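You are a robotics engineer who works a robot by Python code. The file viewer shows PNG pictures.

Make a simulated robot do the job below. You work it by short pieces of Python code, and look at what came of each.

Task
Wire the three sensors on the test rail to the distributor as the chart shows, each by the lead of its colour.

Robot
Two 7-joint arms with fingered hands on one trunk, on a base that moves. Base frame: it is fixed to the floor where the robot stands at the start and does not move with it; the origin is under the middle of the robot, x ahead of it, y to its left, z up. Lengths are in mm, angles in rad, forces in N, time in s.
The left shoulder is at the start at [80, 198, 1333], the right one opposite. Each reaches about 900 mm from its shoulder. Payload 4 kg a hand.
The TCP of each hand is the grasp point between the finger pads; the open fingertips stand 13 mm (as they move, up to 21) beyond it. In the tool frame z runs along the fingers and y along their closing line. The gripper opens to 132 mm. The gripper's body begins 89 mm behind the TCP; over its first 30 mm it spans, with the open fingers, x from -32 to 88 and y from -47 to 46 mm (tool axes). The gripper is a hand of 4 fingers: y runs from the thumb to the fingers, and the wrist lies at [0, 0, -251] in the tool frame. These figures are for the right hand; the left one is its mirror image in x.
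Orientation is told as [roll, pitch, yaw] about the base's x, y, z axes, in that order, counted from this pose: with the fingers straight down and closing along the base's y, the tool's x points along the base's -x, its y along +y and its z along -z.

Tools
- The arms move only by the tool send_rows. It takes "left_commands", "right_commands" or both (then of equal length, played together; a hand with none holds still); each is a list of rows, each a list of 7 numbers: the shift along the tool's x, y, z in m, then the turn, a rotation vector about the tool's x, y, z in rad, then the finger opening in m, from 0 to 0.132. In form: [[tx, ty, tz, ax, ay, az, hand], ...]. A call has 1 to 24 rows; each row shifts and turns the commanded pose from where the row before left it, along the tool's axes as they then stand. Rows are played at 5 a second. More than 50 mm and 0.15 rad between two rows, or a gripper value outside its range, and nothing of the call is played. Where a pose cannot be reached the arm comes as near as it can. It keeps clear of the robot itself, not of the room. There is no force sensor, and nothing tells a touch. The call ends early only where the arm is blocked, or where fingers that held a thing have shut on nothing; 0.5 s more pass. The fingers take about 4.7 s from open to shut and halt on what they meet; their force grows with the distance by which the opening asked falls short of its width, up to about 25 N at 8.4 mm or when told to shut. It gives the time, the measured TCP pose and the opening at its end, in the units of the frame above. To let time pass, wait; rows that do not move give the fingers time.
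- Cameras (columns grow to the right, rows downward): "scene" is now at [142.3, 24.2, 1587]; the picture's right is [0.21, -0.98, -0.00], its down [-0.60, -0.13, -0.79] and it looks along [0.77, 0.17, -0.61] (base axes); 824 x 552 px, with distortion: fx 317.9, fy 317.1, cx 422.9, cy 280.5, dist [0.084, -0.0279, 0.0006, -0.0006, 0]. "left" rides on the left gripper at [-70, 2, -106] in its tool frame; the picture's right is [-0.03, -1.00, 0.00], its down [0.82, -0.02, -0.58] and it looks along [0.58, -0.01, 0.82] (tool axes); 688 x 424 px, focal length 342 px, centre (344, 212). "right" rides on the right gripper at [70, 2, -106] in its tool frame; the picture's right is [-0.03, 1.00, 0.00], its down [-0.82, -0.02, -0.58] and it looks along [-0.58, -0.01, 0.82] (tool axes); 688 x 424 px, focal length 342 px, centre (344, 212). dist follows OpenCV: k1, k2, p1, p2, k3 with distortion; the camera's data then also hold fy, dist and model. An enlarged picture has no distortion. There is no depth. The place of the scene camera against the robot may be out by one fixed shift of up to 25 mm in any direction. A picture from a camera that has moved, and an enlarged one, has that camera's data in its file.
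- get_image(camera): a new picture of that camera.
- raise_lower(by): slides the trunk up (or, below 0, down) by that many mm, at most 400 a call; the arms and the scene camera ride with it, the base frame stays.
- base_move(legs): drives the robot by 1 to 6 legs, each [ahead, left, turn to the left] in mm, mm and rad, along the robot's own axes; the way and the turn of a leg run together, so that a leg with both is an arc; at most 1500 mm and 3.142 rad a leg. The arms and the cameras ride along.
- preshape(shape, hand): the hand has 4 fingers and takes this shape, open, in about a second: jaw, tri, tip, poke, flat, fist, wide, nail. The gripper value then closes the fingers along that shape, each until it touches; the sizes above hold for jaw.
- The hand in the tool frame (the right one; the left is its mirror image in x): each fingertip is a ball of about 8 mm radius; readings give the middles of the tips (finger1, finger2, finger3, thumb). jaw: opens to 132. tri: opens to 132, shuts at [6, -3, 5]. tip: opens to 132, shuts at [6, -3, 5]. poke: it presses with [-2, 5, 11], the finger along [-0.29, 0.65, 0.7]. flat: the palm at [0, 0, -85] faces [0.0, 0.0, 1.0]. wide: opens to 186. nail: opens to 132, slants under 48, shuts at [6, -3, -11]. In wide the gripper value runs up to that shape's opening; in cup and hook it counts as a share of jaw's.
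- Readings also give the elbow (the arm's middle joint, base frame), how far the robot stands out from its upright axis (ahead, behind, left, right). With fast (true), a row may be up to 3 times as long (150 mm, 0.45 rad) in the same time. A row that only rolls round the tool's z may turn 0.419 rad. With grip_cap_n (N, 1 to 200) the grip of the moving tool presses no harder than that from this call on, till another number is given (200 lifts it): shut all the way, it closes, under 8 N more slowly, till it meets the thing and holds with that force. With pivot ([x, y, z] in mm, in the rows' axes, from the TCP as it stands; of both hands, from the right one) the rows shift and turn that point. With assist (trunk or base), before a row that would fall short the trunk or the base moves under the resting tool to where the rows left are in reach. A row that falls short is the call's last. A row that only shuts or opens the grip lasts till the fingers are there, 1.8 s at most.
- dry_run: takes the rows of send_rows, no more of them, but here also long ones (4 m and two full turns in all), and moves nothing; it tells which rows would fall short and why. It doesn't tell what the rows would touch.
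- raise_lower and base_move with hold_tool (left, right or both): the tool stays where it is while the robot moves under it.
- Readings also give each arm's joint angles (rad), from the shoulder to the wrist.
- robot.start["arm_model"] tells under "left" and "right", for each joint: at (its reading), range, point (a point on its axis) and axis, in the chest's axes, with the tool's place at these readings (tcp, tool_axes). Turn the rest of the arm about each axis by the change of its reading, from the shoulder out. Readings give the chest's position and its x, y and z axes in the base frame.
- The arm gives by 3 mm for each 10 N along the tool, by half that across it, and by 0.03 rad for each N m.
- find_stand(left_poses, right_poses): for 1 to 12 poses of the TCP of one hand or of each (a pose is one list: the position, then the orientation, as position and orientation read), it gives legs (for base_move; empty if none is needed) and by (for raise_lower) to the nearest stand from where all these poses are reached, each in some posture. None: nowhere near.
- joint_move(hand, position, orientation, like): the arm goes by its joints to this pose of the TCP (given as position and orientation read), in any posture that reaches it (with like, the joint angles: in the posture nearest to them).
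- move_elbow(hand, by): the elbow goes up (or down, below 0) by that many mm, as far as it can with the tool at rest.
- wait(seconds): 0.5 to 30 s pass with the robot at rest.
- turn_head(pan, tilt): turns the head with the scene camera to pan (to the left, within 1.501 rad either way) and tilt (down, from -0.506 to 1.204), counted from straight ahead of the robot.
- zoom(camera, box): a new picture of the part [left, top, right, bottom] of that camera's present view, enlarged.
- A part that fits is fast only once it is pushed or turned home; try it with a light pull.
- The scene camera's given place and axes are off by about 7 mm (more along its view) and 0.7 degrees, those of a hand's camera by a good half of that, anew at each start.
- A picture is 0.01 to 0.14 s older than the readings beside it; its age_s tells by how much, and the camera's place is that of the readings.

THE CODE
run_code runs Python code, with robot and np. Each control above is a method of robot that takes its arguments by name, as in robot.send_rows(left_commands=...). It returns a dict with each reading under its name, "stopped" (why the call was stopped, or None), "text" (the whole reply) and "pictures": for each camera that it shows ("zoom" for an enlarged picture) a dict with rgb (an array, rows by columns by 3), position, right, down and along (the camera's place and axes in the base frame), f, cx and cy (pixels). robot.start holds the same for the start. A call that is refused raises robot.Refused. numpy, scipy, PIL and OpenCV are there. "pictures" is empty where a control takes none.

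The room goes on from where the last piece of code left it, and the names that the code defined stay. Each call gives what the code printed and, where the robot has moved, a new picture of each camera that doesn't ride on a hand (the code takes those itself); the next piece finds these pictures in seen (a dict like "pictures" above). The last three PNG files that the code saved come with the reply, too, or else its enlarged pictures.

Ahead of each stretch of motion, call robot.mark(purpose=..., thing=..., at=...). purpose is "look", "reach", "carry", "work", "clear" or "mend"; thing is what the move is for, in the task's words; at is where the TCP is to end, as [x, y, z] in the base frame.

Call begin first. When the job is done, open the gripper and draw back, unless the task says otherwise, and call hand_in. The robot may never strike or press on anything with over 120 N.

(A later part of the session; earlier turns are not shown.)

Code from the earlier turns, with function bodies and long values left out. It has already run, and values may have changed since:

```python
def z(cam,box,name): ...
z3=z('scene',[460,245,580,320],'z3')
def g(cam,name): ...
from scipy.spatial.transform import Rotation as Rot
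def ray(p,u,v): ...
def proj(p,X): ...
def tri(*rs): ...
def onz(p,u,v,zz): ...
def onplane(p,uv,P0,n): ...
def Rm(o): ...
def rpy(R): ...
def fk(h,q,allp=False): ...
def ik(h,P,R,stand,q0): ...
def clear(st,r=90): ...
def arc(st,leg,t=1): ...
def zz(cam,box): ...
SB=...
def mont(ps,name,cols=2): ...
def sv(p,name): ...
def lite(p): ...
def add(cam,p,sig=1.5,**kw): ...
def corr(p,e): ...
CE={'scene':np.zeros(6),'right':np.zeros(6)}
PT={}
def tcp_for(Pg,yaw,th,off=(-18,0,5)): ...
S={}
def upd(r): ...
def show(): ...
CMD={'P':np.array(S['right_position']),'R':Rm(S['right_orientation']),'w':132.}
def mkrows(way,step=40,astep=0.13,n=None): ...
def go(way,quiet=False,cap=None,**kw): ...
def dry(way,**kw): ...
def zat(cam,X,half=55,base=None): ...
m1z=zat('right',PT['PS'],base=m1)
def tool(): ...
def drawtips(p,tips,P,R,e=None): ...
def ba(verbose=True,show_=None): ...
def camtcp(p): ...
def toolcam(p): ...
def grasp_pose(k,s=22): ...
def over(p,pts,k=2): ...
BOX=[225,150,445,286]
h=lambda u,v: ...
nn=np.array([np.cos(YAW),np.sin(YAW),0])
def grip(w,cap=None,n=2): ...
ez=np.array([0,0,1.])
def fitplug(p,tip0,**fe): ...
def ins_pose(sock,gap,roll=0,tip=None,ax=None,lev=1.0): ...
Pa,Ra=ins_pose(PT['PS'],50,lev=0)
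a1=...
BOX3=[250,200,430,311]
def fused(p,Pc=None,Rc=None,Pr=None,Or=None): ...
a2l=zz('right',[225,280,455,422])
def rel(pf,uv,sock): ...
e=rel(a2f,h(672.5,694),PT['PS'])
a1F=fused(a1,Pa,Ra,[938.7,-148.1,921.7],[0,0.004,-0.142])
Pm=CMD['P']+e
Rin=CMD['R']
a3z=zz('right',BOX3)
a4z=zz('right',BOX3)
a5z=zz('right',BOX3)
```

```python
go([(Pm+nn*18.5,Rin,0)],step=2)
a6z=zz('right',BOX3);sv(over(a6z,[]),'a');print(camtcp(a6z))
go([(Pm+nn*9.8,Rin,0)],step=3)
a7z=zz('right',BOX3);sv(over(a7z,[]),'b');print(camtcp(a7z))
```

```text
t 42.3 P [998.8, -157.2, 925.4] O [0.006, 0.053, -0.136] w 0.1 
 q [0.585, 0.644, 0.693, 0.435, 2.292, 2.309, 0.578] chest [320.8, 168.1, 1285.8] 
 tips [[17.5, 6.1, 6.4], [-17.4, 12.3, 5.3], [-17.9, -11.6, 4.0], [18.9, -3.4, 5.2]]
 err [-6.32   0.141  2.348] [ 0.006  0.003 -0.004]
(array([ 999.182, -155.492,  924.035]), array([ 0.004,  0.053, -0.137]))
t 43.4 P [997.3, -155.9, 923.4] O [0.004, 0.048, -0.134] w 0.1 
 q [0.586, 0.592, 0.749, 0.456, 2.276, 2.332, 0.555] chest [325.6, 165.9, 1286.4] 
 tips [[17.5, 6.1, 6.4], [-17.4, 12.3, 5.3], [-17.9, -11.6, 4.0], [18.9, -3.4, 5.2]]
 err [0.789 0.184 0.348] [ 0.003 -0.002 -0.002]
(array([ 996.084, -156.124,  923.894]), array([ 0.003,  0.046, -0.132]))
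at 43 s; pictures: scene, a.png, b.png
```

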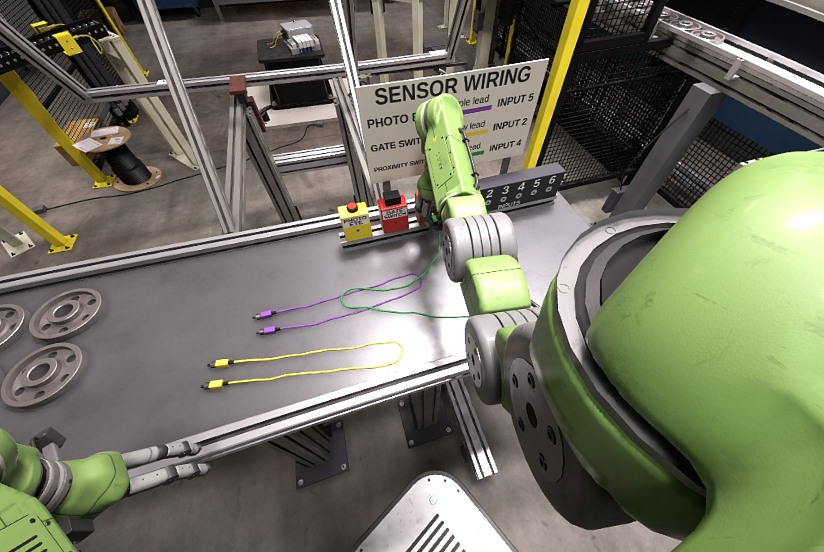

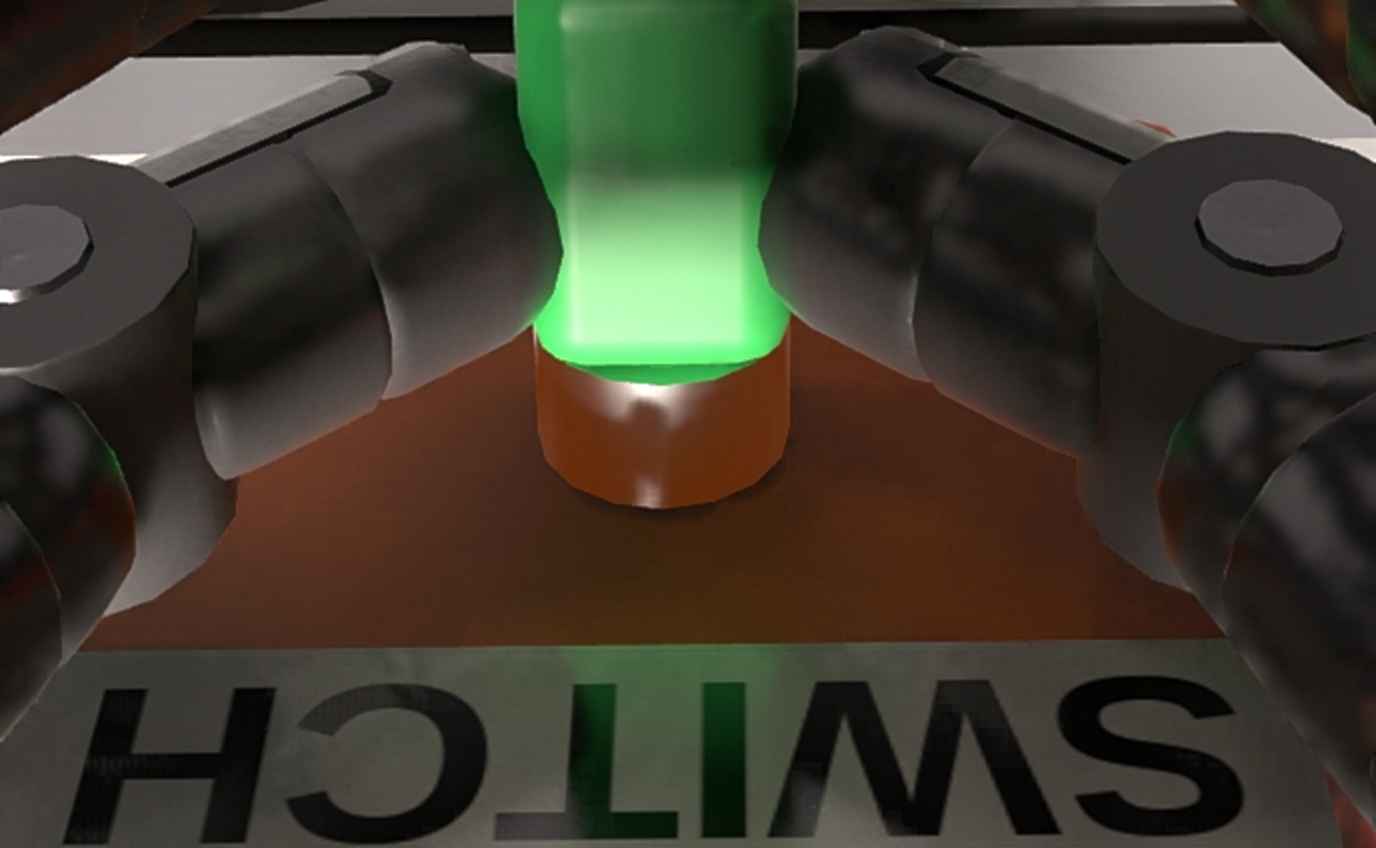

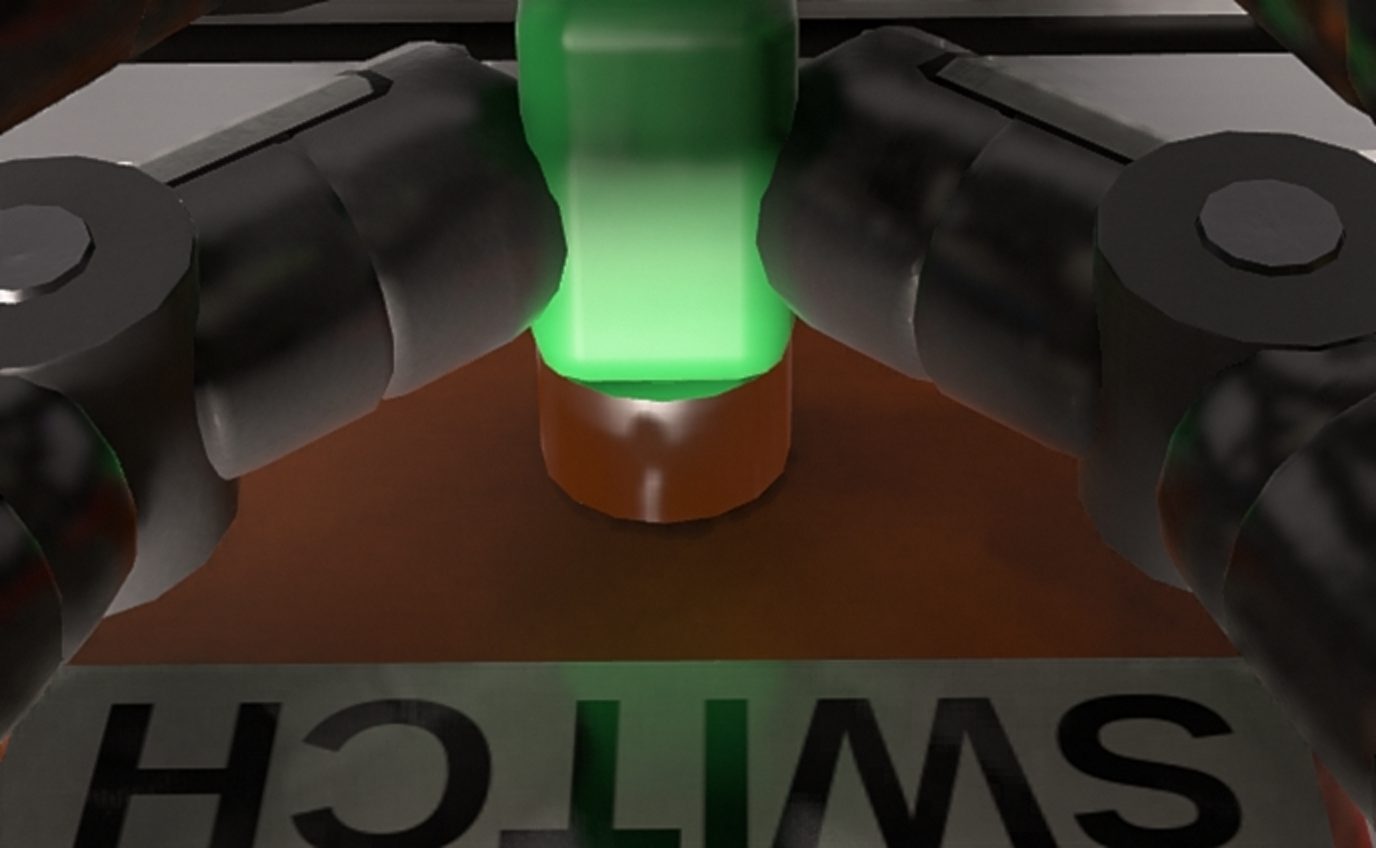

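```python
go([(Pm+nn*8.0,Rin,0)],step=3)
a8z=zz('right',BOX3);sv(over(a8z,[]),'b');print(camtcp(a8z))
```

```text
t 43.6 P [997.1, -155.8, 923.4] O [0.004, 0.048, -0.134] w 0.1 
 q [0.586, 0.59, 0.752, 0.457, 2.276, 2.332, 0.555] chest [325.8, 165.9, 1286.4] 
 tips [[17.5, 6.1, 6.4], [-17.4, 12.3, 5.3], [-17.9, -11.6, 4.0], [18.9, -3.4, 5.2]]
 err [2.37  0.025 0.348] [ 0.003 -0.002 -0.002]
(array([ 995.911, -155.988,  923.718]), array([ 0.003,  0.046, -0.132]))
at 44 s; pictures: scene, b.png
```

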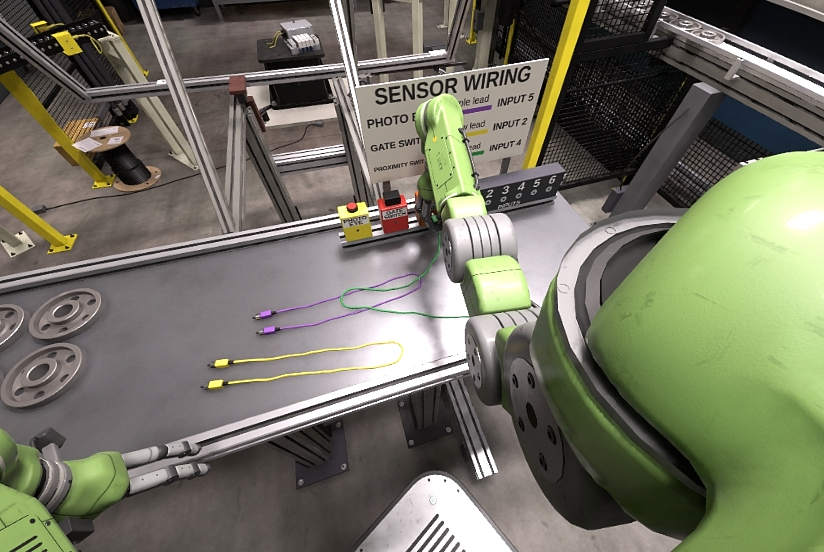

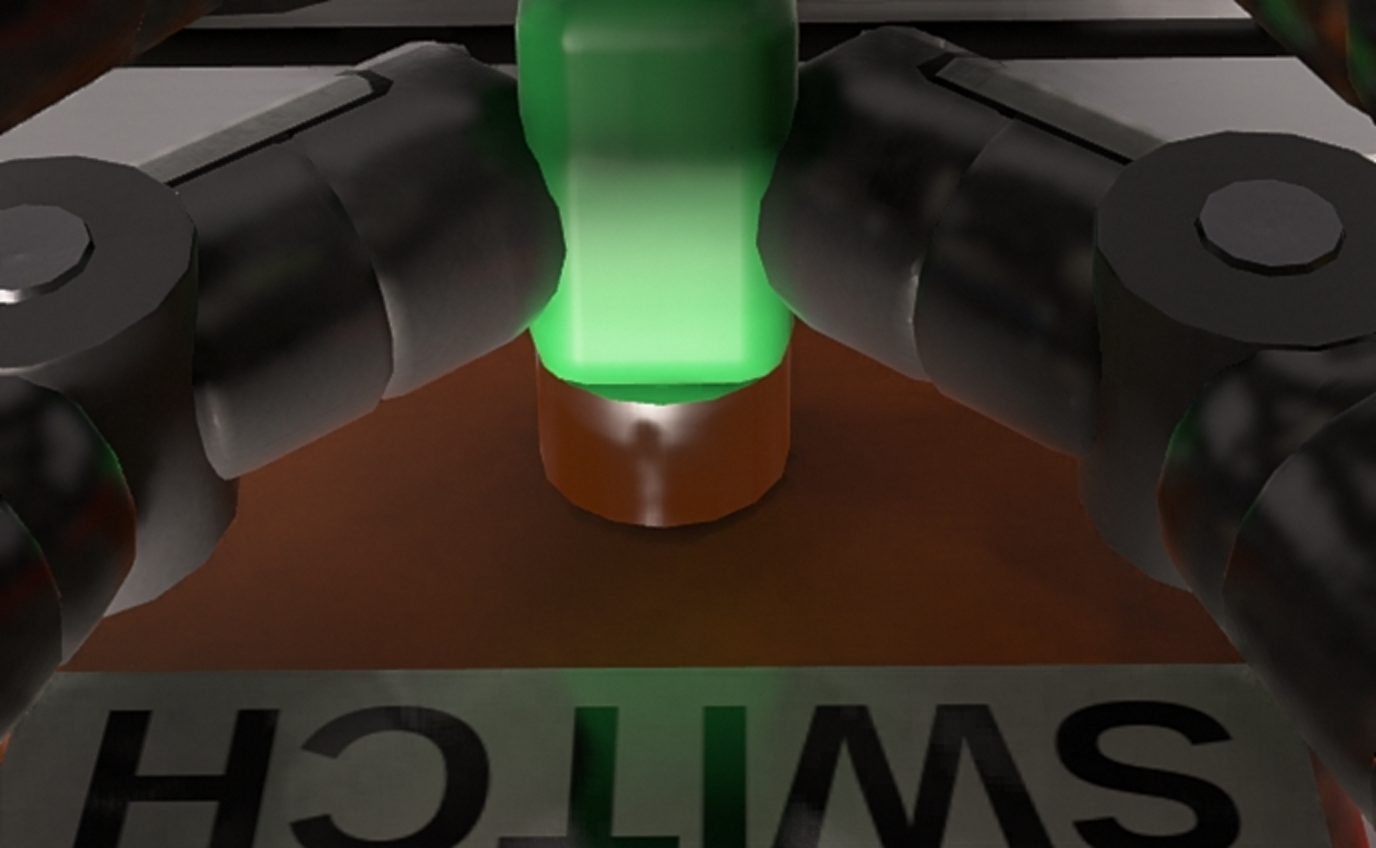

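```python
a9z=zz('right',BOX3);sv(over(a9z,[]),'b');print(camtcp(a9z))
```

```text
(array([ 995.911, -155.988,  923.718]), array([ 0.003,  0.046, -0.132]))
at 44 s; pictures: b.png
```

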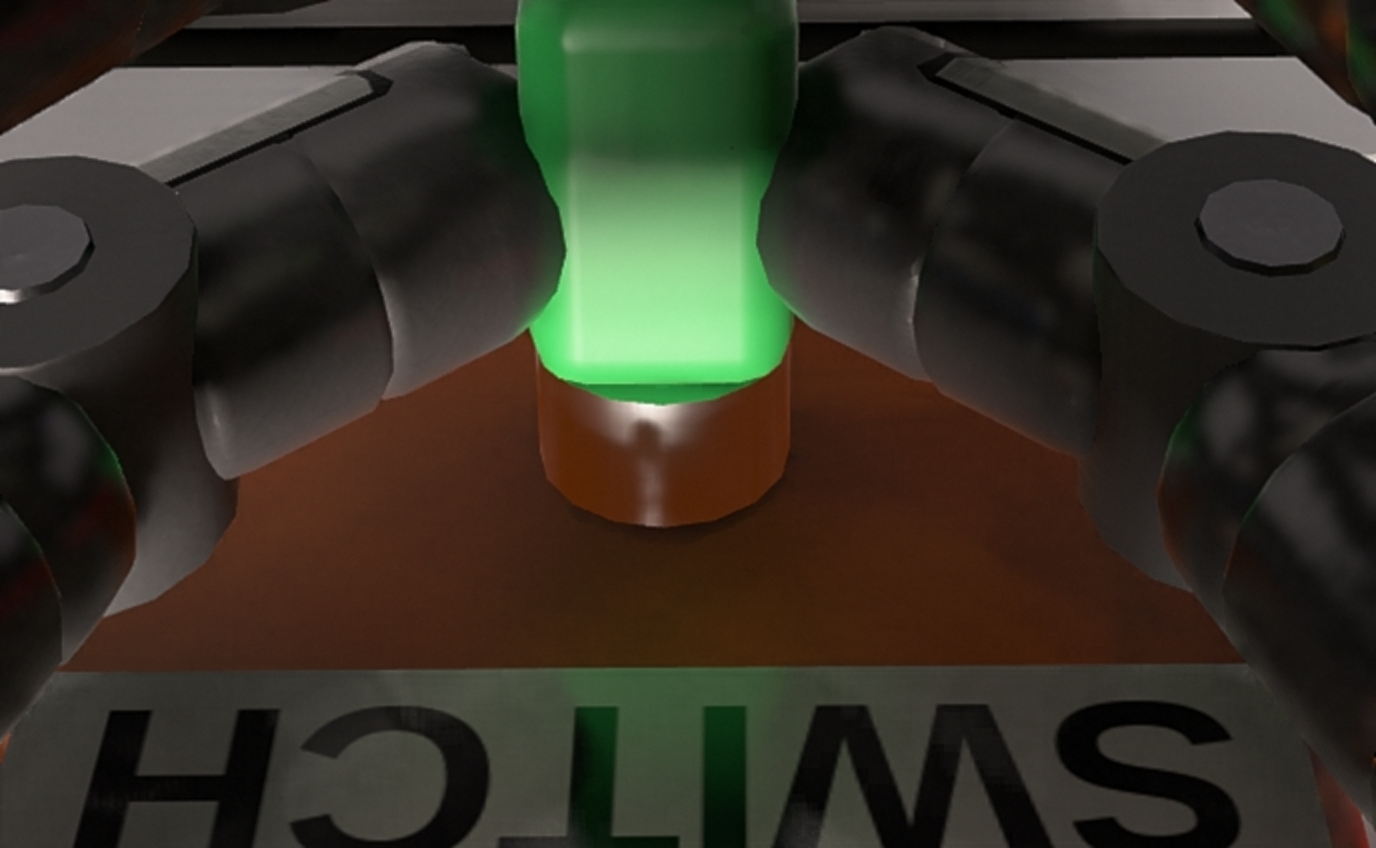

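```python
def chk(way,**kw):
    rows=mkrows(way,**kw);t=robot.dry_run(right_commands=rows[:24])['text']
    if 'every row' not in t or len(rows)>24: print(len(rows),t)
    return 'every row' in t
def release(Pm,Rin,thing,w=25):
    robot.mark(purpose='clear',thing=thing,at=list(Pm-nn*25+[0,0,30]))
    go([(Pm+nn*11,Rin,0)],quiet=True)
    grip(w,n=3)
release(Pm,Rin,'green plug in the proximity switch')
sv(over(zz('right',BOX3),[]),'a')
ZG=852.5
Pg,Rg=grasp_pose('Pf')
way=[(CMD['P']-nn*25+[0,0,25],Rin,25),(np.array([935,20,955]),Rm([0,0,0.45]),25),(Pg+[0,0,35],Rg,25)]
if chk(way,step=35):
    robot.mark(purpose='reach',thing='purple lead, first plug',at=list(Pg))
    go(way,step=35)
    h2=g('right','b');h2z=fused(zz('right',[235,80,435,204]));sv(over(h2z,[PT['Pf_t'],PT['Pf_b']]),'c')
```

```text
err [-0.599  0.258 -0.152] [ 0.003 -0.002 -0.002]
t 45.7 P [998.3, -157.2, 922.5] O [0.004, 0.045, -0.133] w 24.8 
 q [0.586, 0.599, 0.738, 0.457, 2.279, 2.325, 0.56] chest [326.6, 166.5, 1285.6] 
 tips [[18.0, 21.4, 5.6], [-18.6, 21.2, 6.7], [-18.0, -21.0, 4.8], [18.9, -20.0, 5.1]]
t 49.0 P [954.4, 288.5, 893.5] O [-0.001, 0.006, 1.426] w 24.8 
 q [-0.22, 0.581, 0.737, 0.387, 2.414, 2.11, -0.059] chest [325.5, 169.4, 1289.3] 
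 tips [[18.0, 21.4, 5.6], [-18.3, 19.6, 5.5], [-18.0, -21.0, 4.8], [19.3, -21.5, 4.5]]
 err [-2.115  3.521  1.   ] [-0.006 -0.    -0.001]
at 49 s; pictures: scene, a.png, b.png, c.png
```

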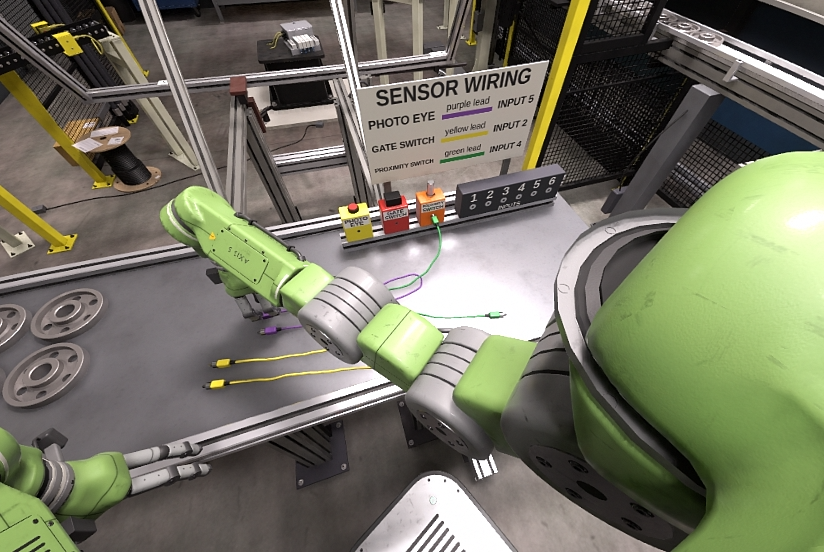

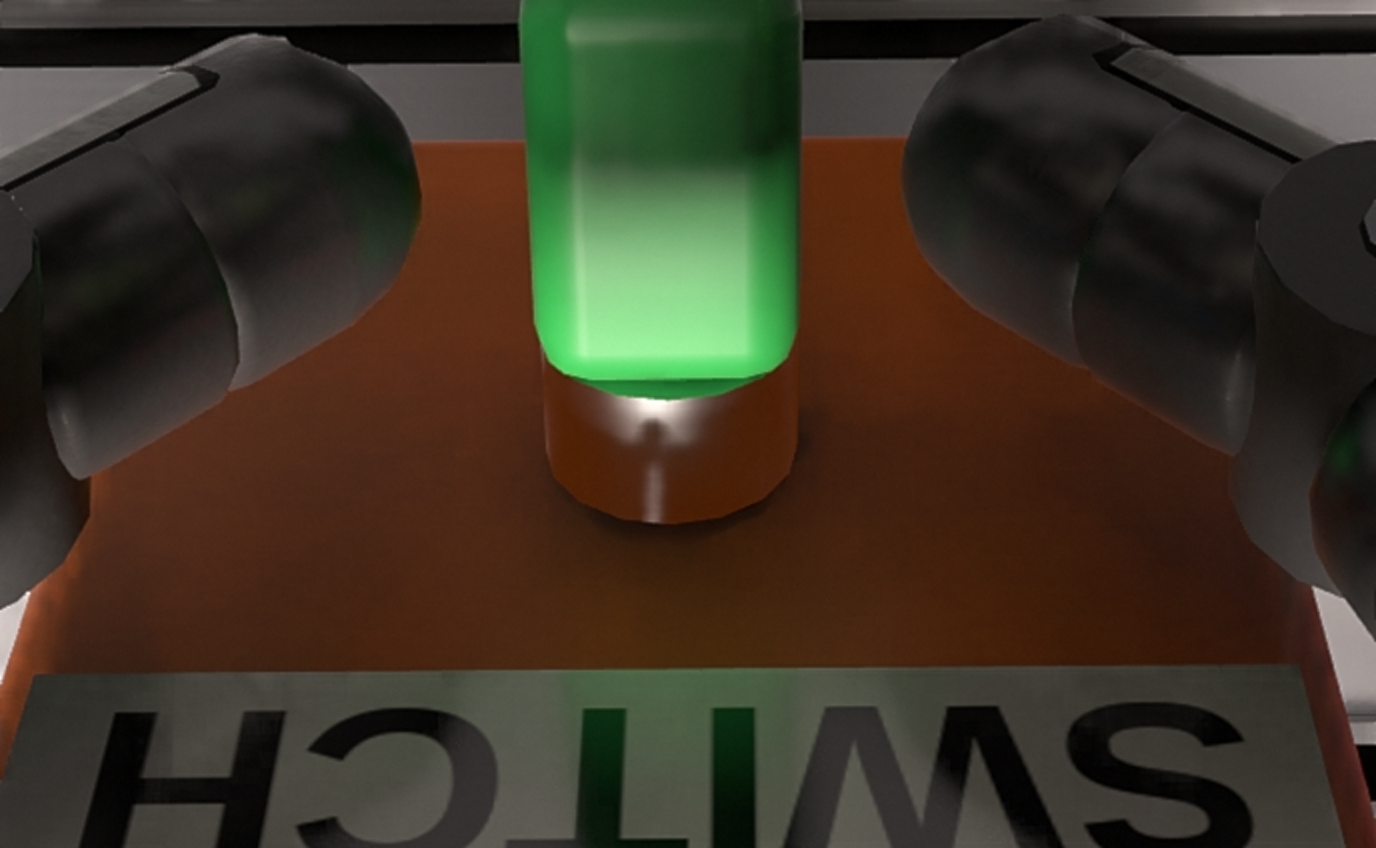

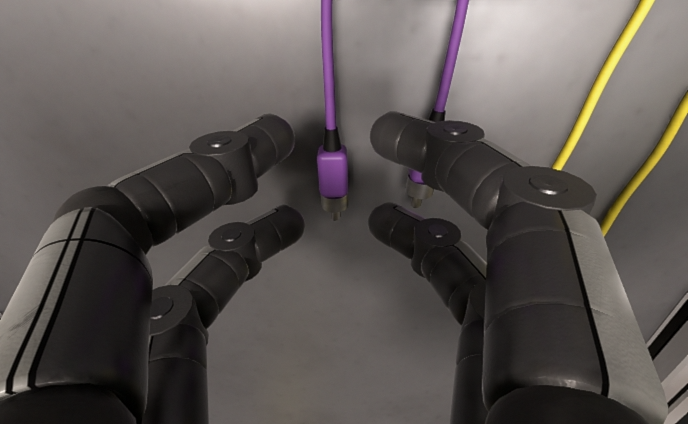

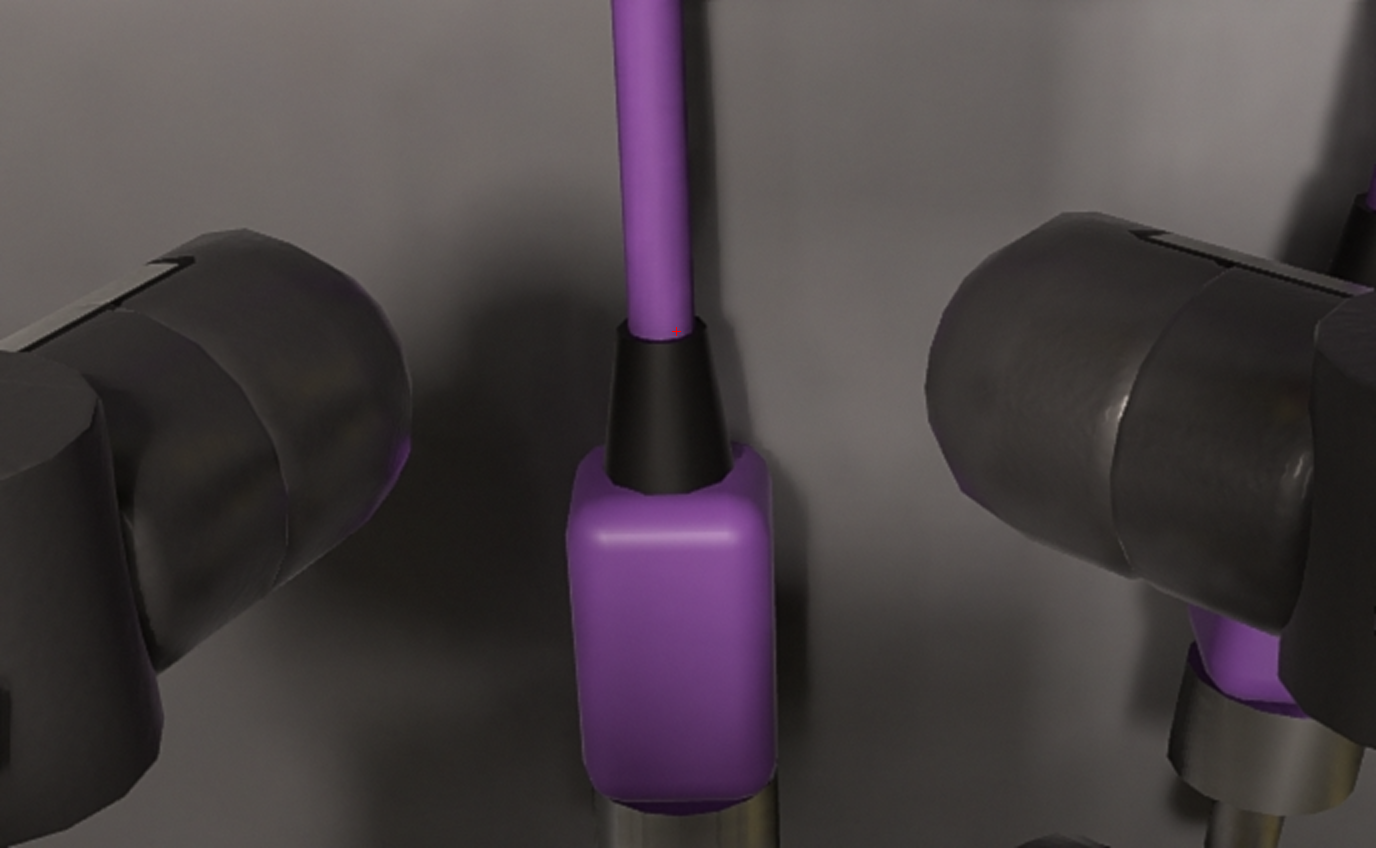

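```python
HB=[235,105,435,229]
h2z=zz('right',HB);print(camtcp(h2z),CMD['P']);sv(over(h2z,[PT['Pf_t'],PT['Pf_b']]),'a')
sv(zat('scene',PT['PS'],30),'b')
```

```text
(array([955.233, 288.743, 894.416]), array([-0.002,  0.006,  1.429])) [956.515 284.979 892.5  ]
at 49 s; pictures: a.png, b.png
```

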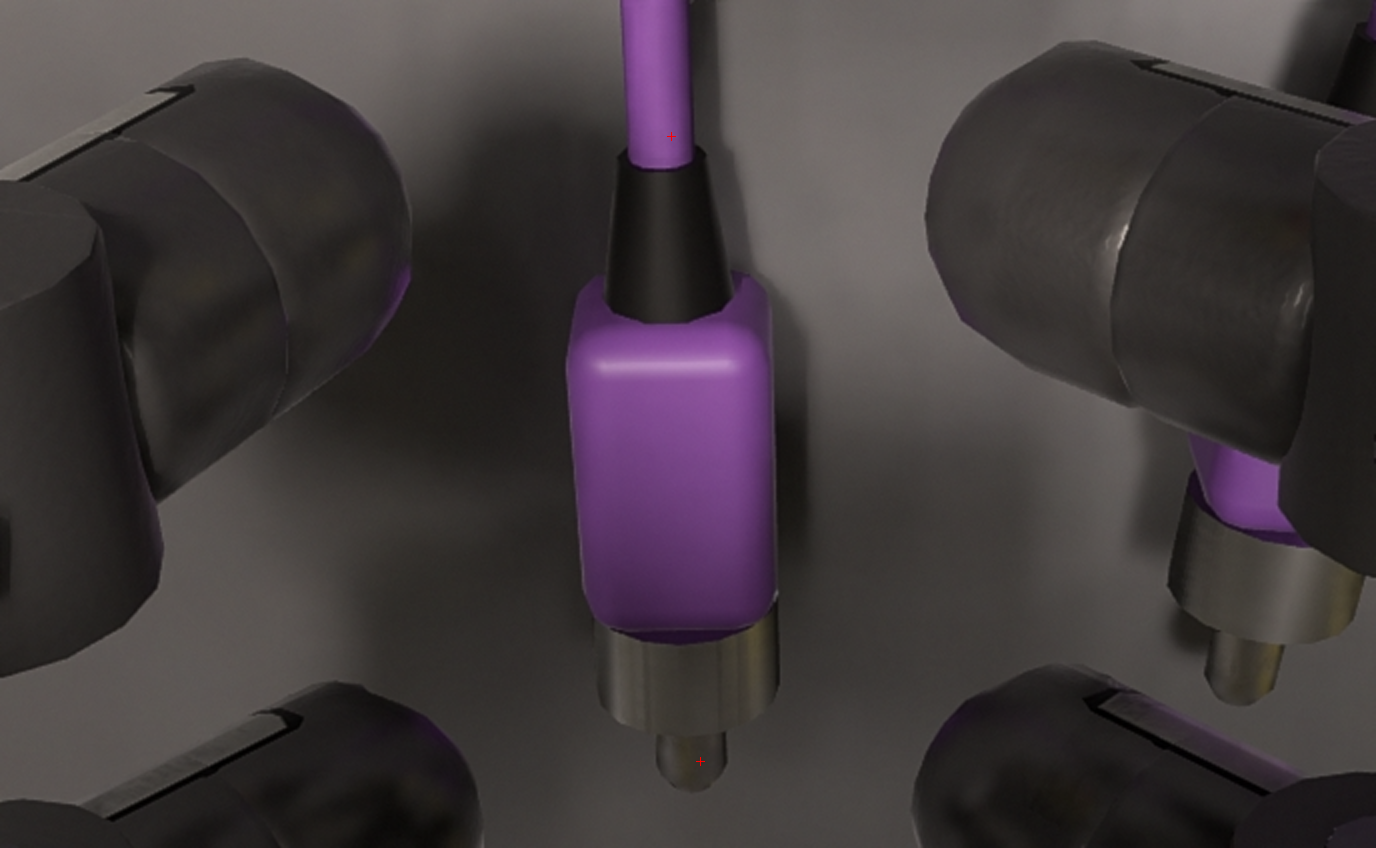

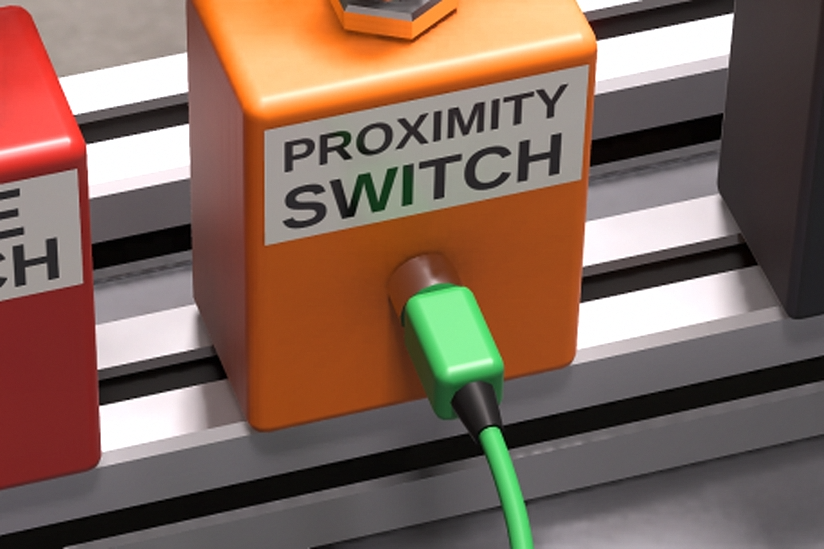

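```python
add('right',h2z,1.5,Pf_b=h(662,155),Pf_t=h(693,784),Pn_t=h(1238,698))
s=ba(show_=['P'])
def meas():
    p=robot.get_image(camera='right')['pictures']['right'];P2,O2=camtcp(p)
    return (P2+S['right_position'])/2,Rot.from_matrix([Rm(O2),Rm(S['right_orientation'])]).mean().as_matrix()
ZG=852.3
def descend(k,thing,w=25):
    Pg,Rg=grasp_pose(k)
    robot.mark(purpose='reach',thing=thing,at=list(Pg))
    go([(Pg+[0,0,9],Rg,w)],step=7,quiet=True)
    P,R=meas();er=P-CMD['P'];print('offset',er)
    go([(Pg-er,Rg,w)],step=3)
    print('at',meas()[0],'aim',Pg)
    p=zz('right',BOX);sv(over(p,[PT[k+'_t'],PT[k+'_b']]),'a');return p
b1z=descend('Pf','purple lead, first plug')
```

```text
PE [1063.08    37.039  916.521] [1.072 0.644 0.848]
PS [1033.843 -161.815  916.502] [0.867 0.469 0.833]
Pf_b [956.668 281.875 848.368] [0.613 0.616 0.809]
Pf_t [963.985 332.657 848.472] [0.663 0.772 0.81 ]
Pn_b [908.459 281.831 848.496] [0.814 0.726 0.842]
Pn_t [921.304 331.418 848.48 ] [0.605 0.726 0.751]
cost 24.809879596803604 130 {'scene': array([-6.117, -2.528, 18.816, 19.181, -7.068,  1.062]), 'right': array([ 4.145,  3.161,  6.06 ,  1.848, -4.539, -1.81 ])} [0.332 0.311 0.237 0.002 0.002 0.001]
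 err [0.554 0.113 1.9  ] [-0.001 -0.004 -0.003]
offset [-0.238 -0.005  1.734]
t 52.1 P [957.5, 286.5, 856.6] O [-0.003, 0.004, 1.424] w 24.8 
 q [-0.216, 0.607, 0.614, 0.41, 2.48, 1.991, 0.007] chest [326.1, 168.0, 1290.0] 
 tips [[18.0, 21.4, 5.6], [-18.3, 19.6, 5.5], [-18.0, -21.0, 4.8], [19.3, -21.5, 4.5]]
 err [0.016 0.608 1.034] [-0.004 -0.002 -0.004]
at [957.526 286.649 856.96 ] aim [957.246 285.887 857.3  ]
at 52 s; pictures: scene, a.png
```

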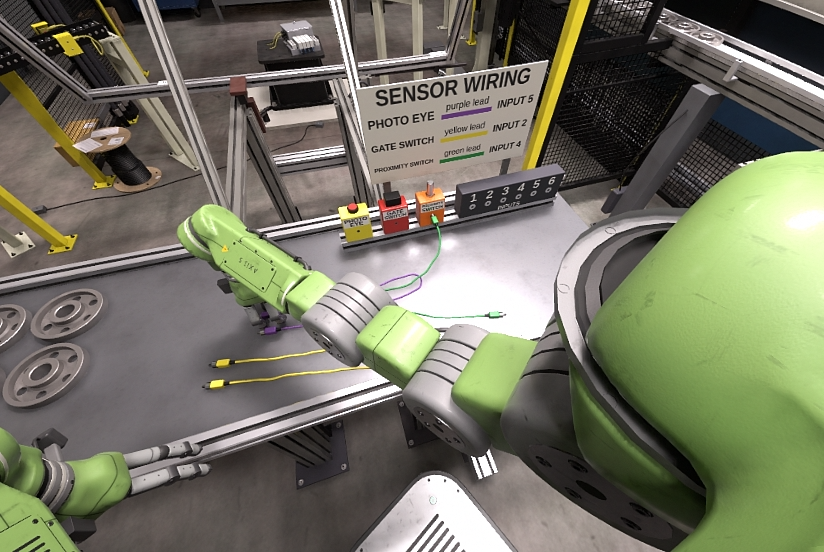

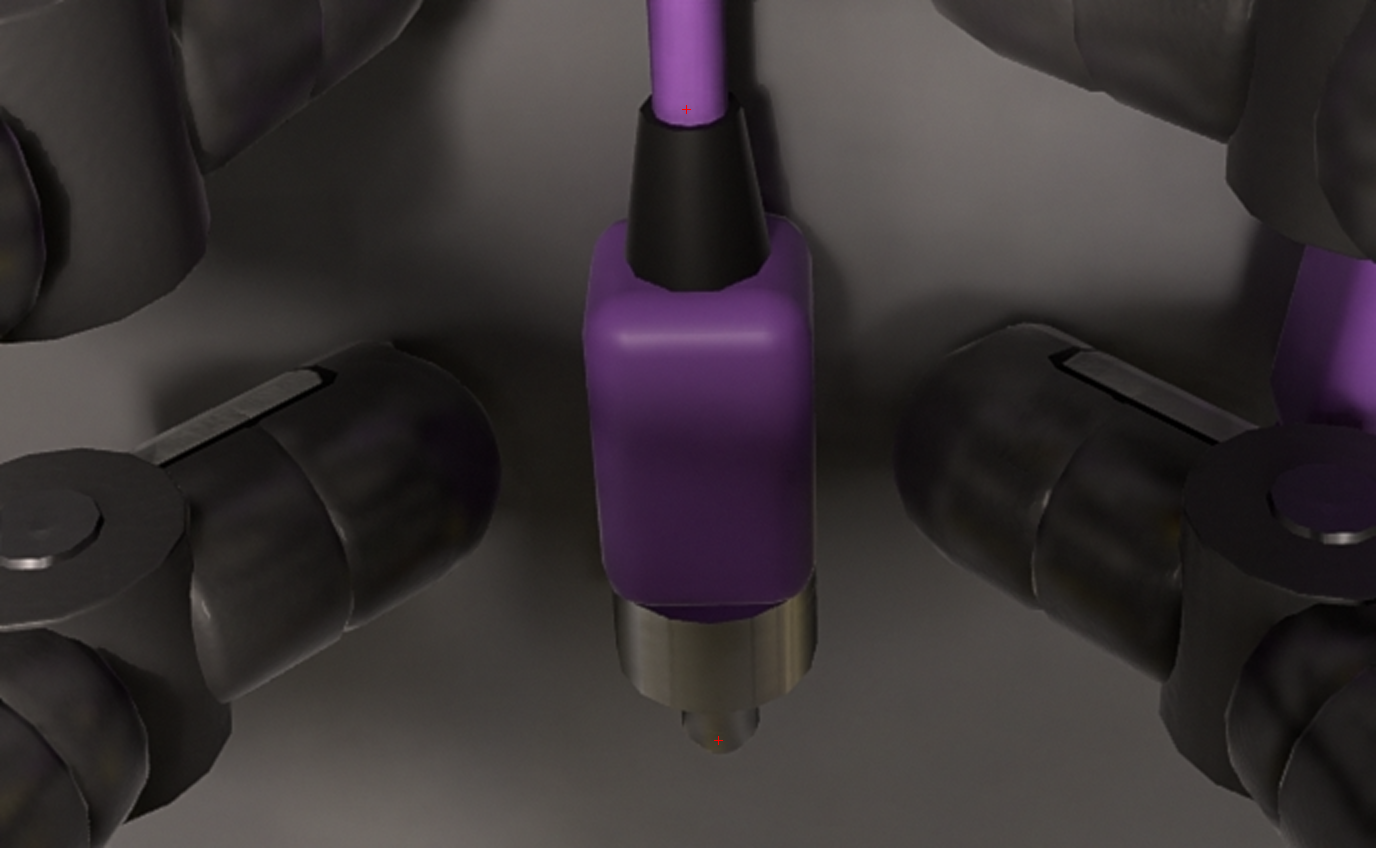

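```python
def tip_on_table(p,uv):
    q=toolcam(p);return onplane(q,h(*uv),ez*(meas()[0][2]-848.25),ez)
tipx=tip_on_table(b1z,(721,742));print(tipx)
grip(0,n=3)
sv(over(zz('right',BOX),[]),'a')
def held(): t=S['right_fingertips'];return 21<t[1][1]-t[2][1]<30
Pa,Ra=ins_pose(PT['PE'],16,lev=0.5)
P0,Rr=CMD['P'],CMD['R']
way=[(P0+[0,-3,24],Rr,0),(np.array([960,150,920]),Rm([0,0.02,0.6]),0),(Pa-nn*22,Ra,0),(Pa,Ra,0)]
if held() and chk(way,step=22):
    robot.mark(purpose='carry',thing='purple lead, plug for the photo eye',at=list(Pa+nn*16))
    go(way,step=22)
    g('right','b');a1z=zz('right',[225,160,455,302]);sv(over(a1z,[PT['PE']]),'c');print(camtcp(a1z))
```

```text
[-46.431   0.539   8.71 ]
t 54.5 P [957.7, 286.5, 856.9] O [-0.003, 0.002, 1.424] w 0.0 
 q [-0.216, 0.606, 0.614, 0.41, 2.48, 1.991, 0.007] chest [326.0, 168.0, 1290.0] 
 tips [[18.1, 3.1, 4.9], [-17.5, 11.5, 4.6], [-17.9, -12.0, 4.1], [19.4, -7.3, 6.4]]
t 58.4 P [1002.9, 46.3, 926.2] O [0.001, 0.049, -0.13] w 0.0 
 q [0.227, 0.508, 0.752, 0.602, 2.208, 2.449, 0.833] chest [326.9, 168.3, 1289.9] 
 tips [[18.1, 3.1, 4.9], [-17.5, 11.5, 4.6], [-17.9, -12.0, 4.1], [18.8, -6.9, 5.3]]
 err [ 1.78  -0.031  2.61 ] [ 0.001 -0.     0.002]
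(array([1002.17 ,   47.085,  924.501]), array([ 0.003,  0.049, -0.129]))
at 59 s; pictures: scene, a.png, b.png, c.png
```

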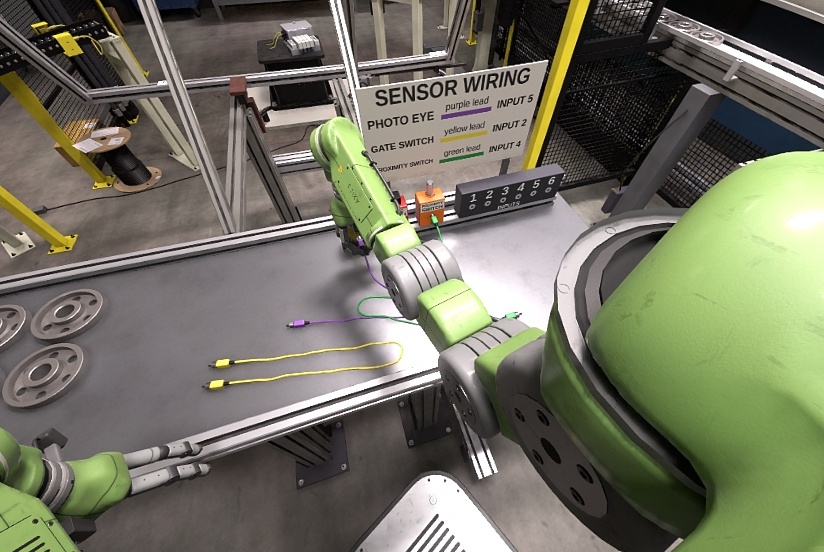

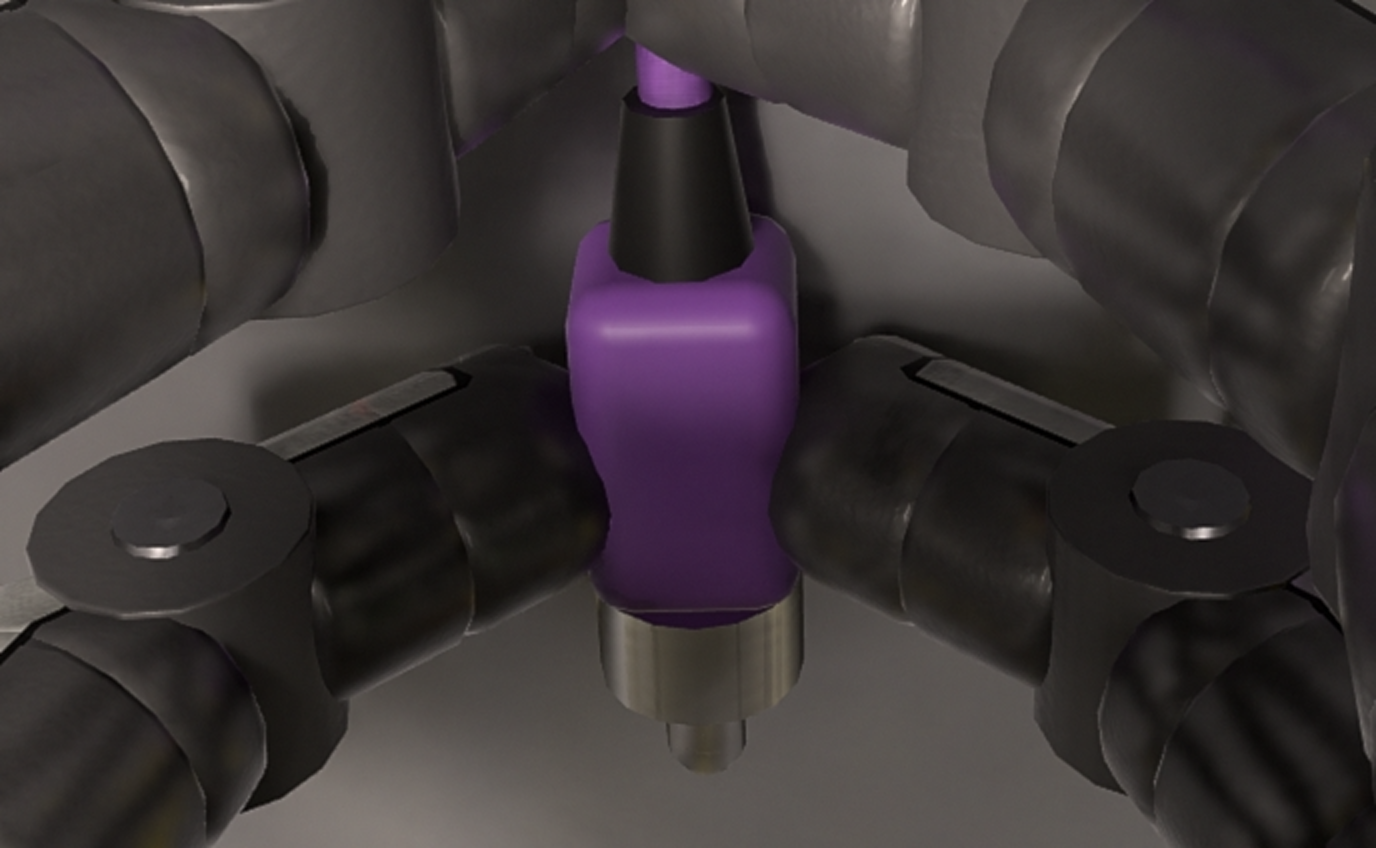

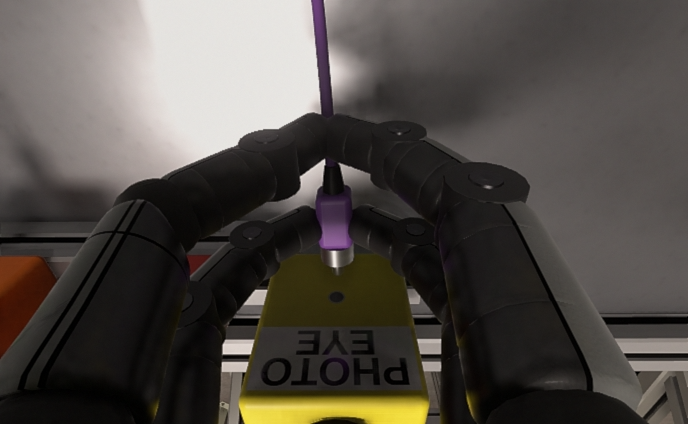

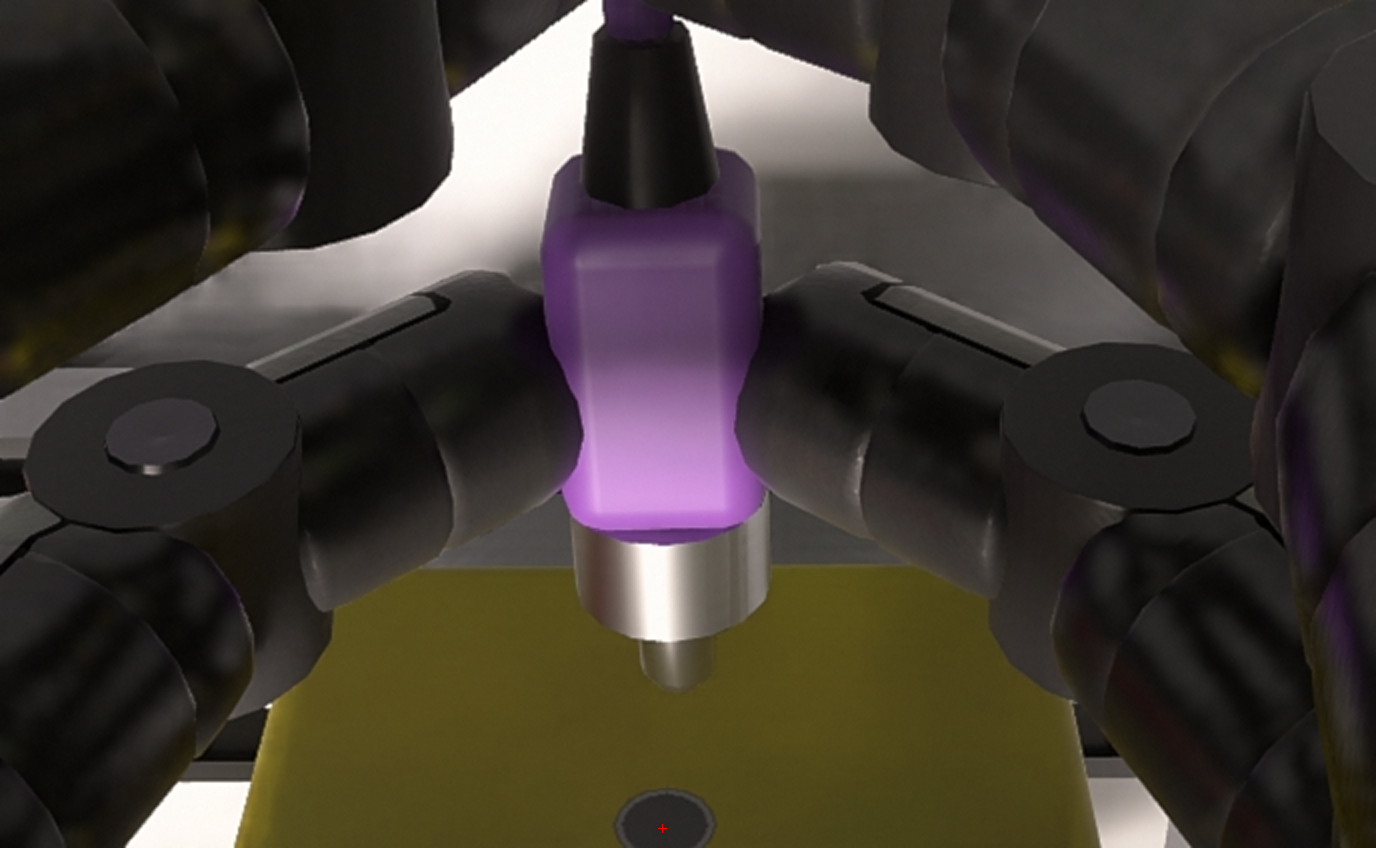

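```python
TIP,AX=fitplug(a1z,tipx,boot=(640,47),base=(650,209),body=(666,529),slv=(673,641),pin=(678,692),slvw=(574,770),bodyw=(541,761))
LB=[225,280,455,422]
l1=zz('right',LB);sv(over(l1,[PT['PE']]),'a')
sv(over(zz('right',[225,160,455,302]),[]),'b')
```

```text
tip [-46.135  -0.203   5.017] axis [-0.996  0.008 -0.09 ] nose-up deg 5.143292011710911 res [ 0.22   0.98  -0.352 -0.421 -0.312 -0.94  -0.421 -0.214  0.065  0.507
  0.22   0.145 -0.696 -0.077  0.585 -0.148 -1.409]
at 63 s; pictures: a.png, b.png
```

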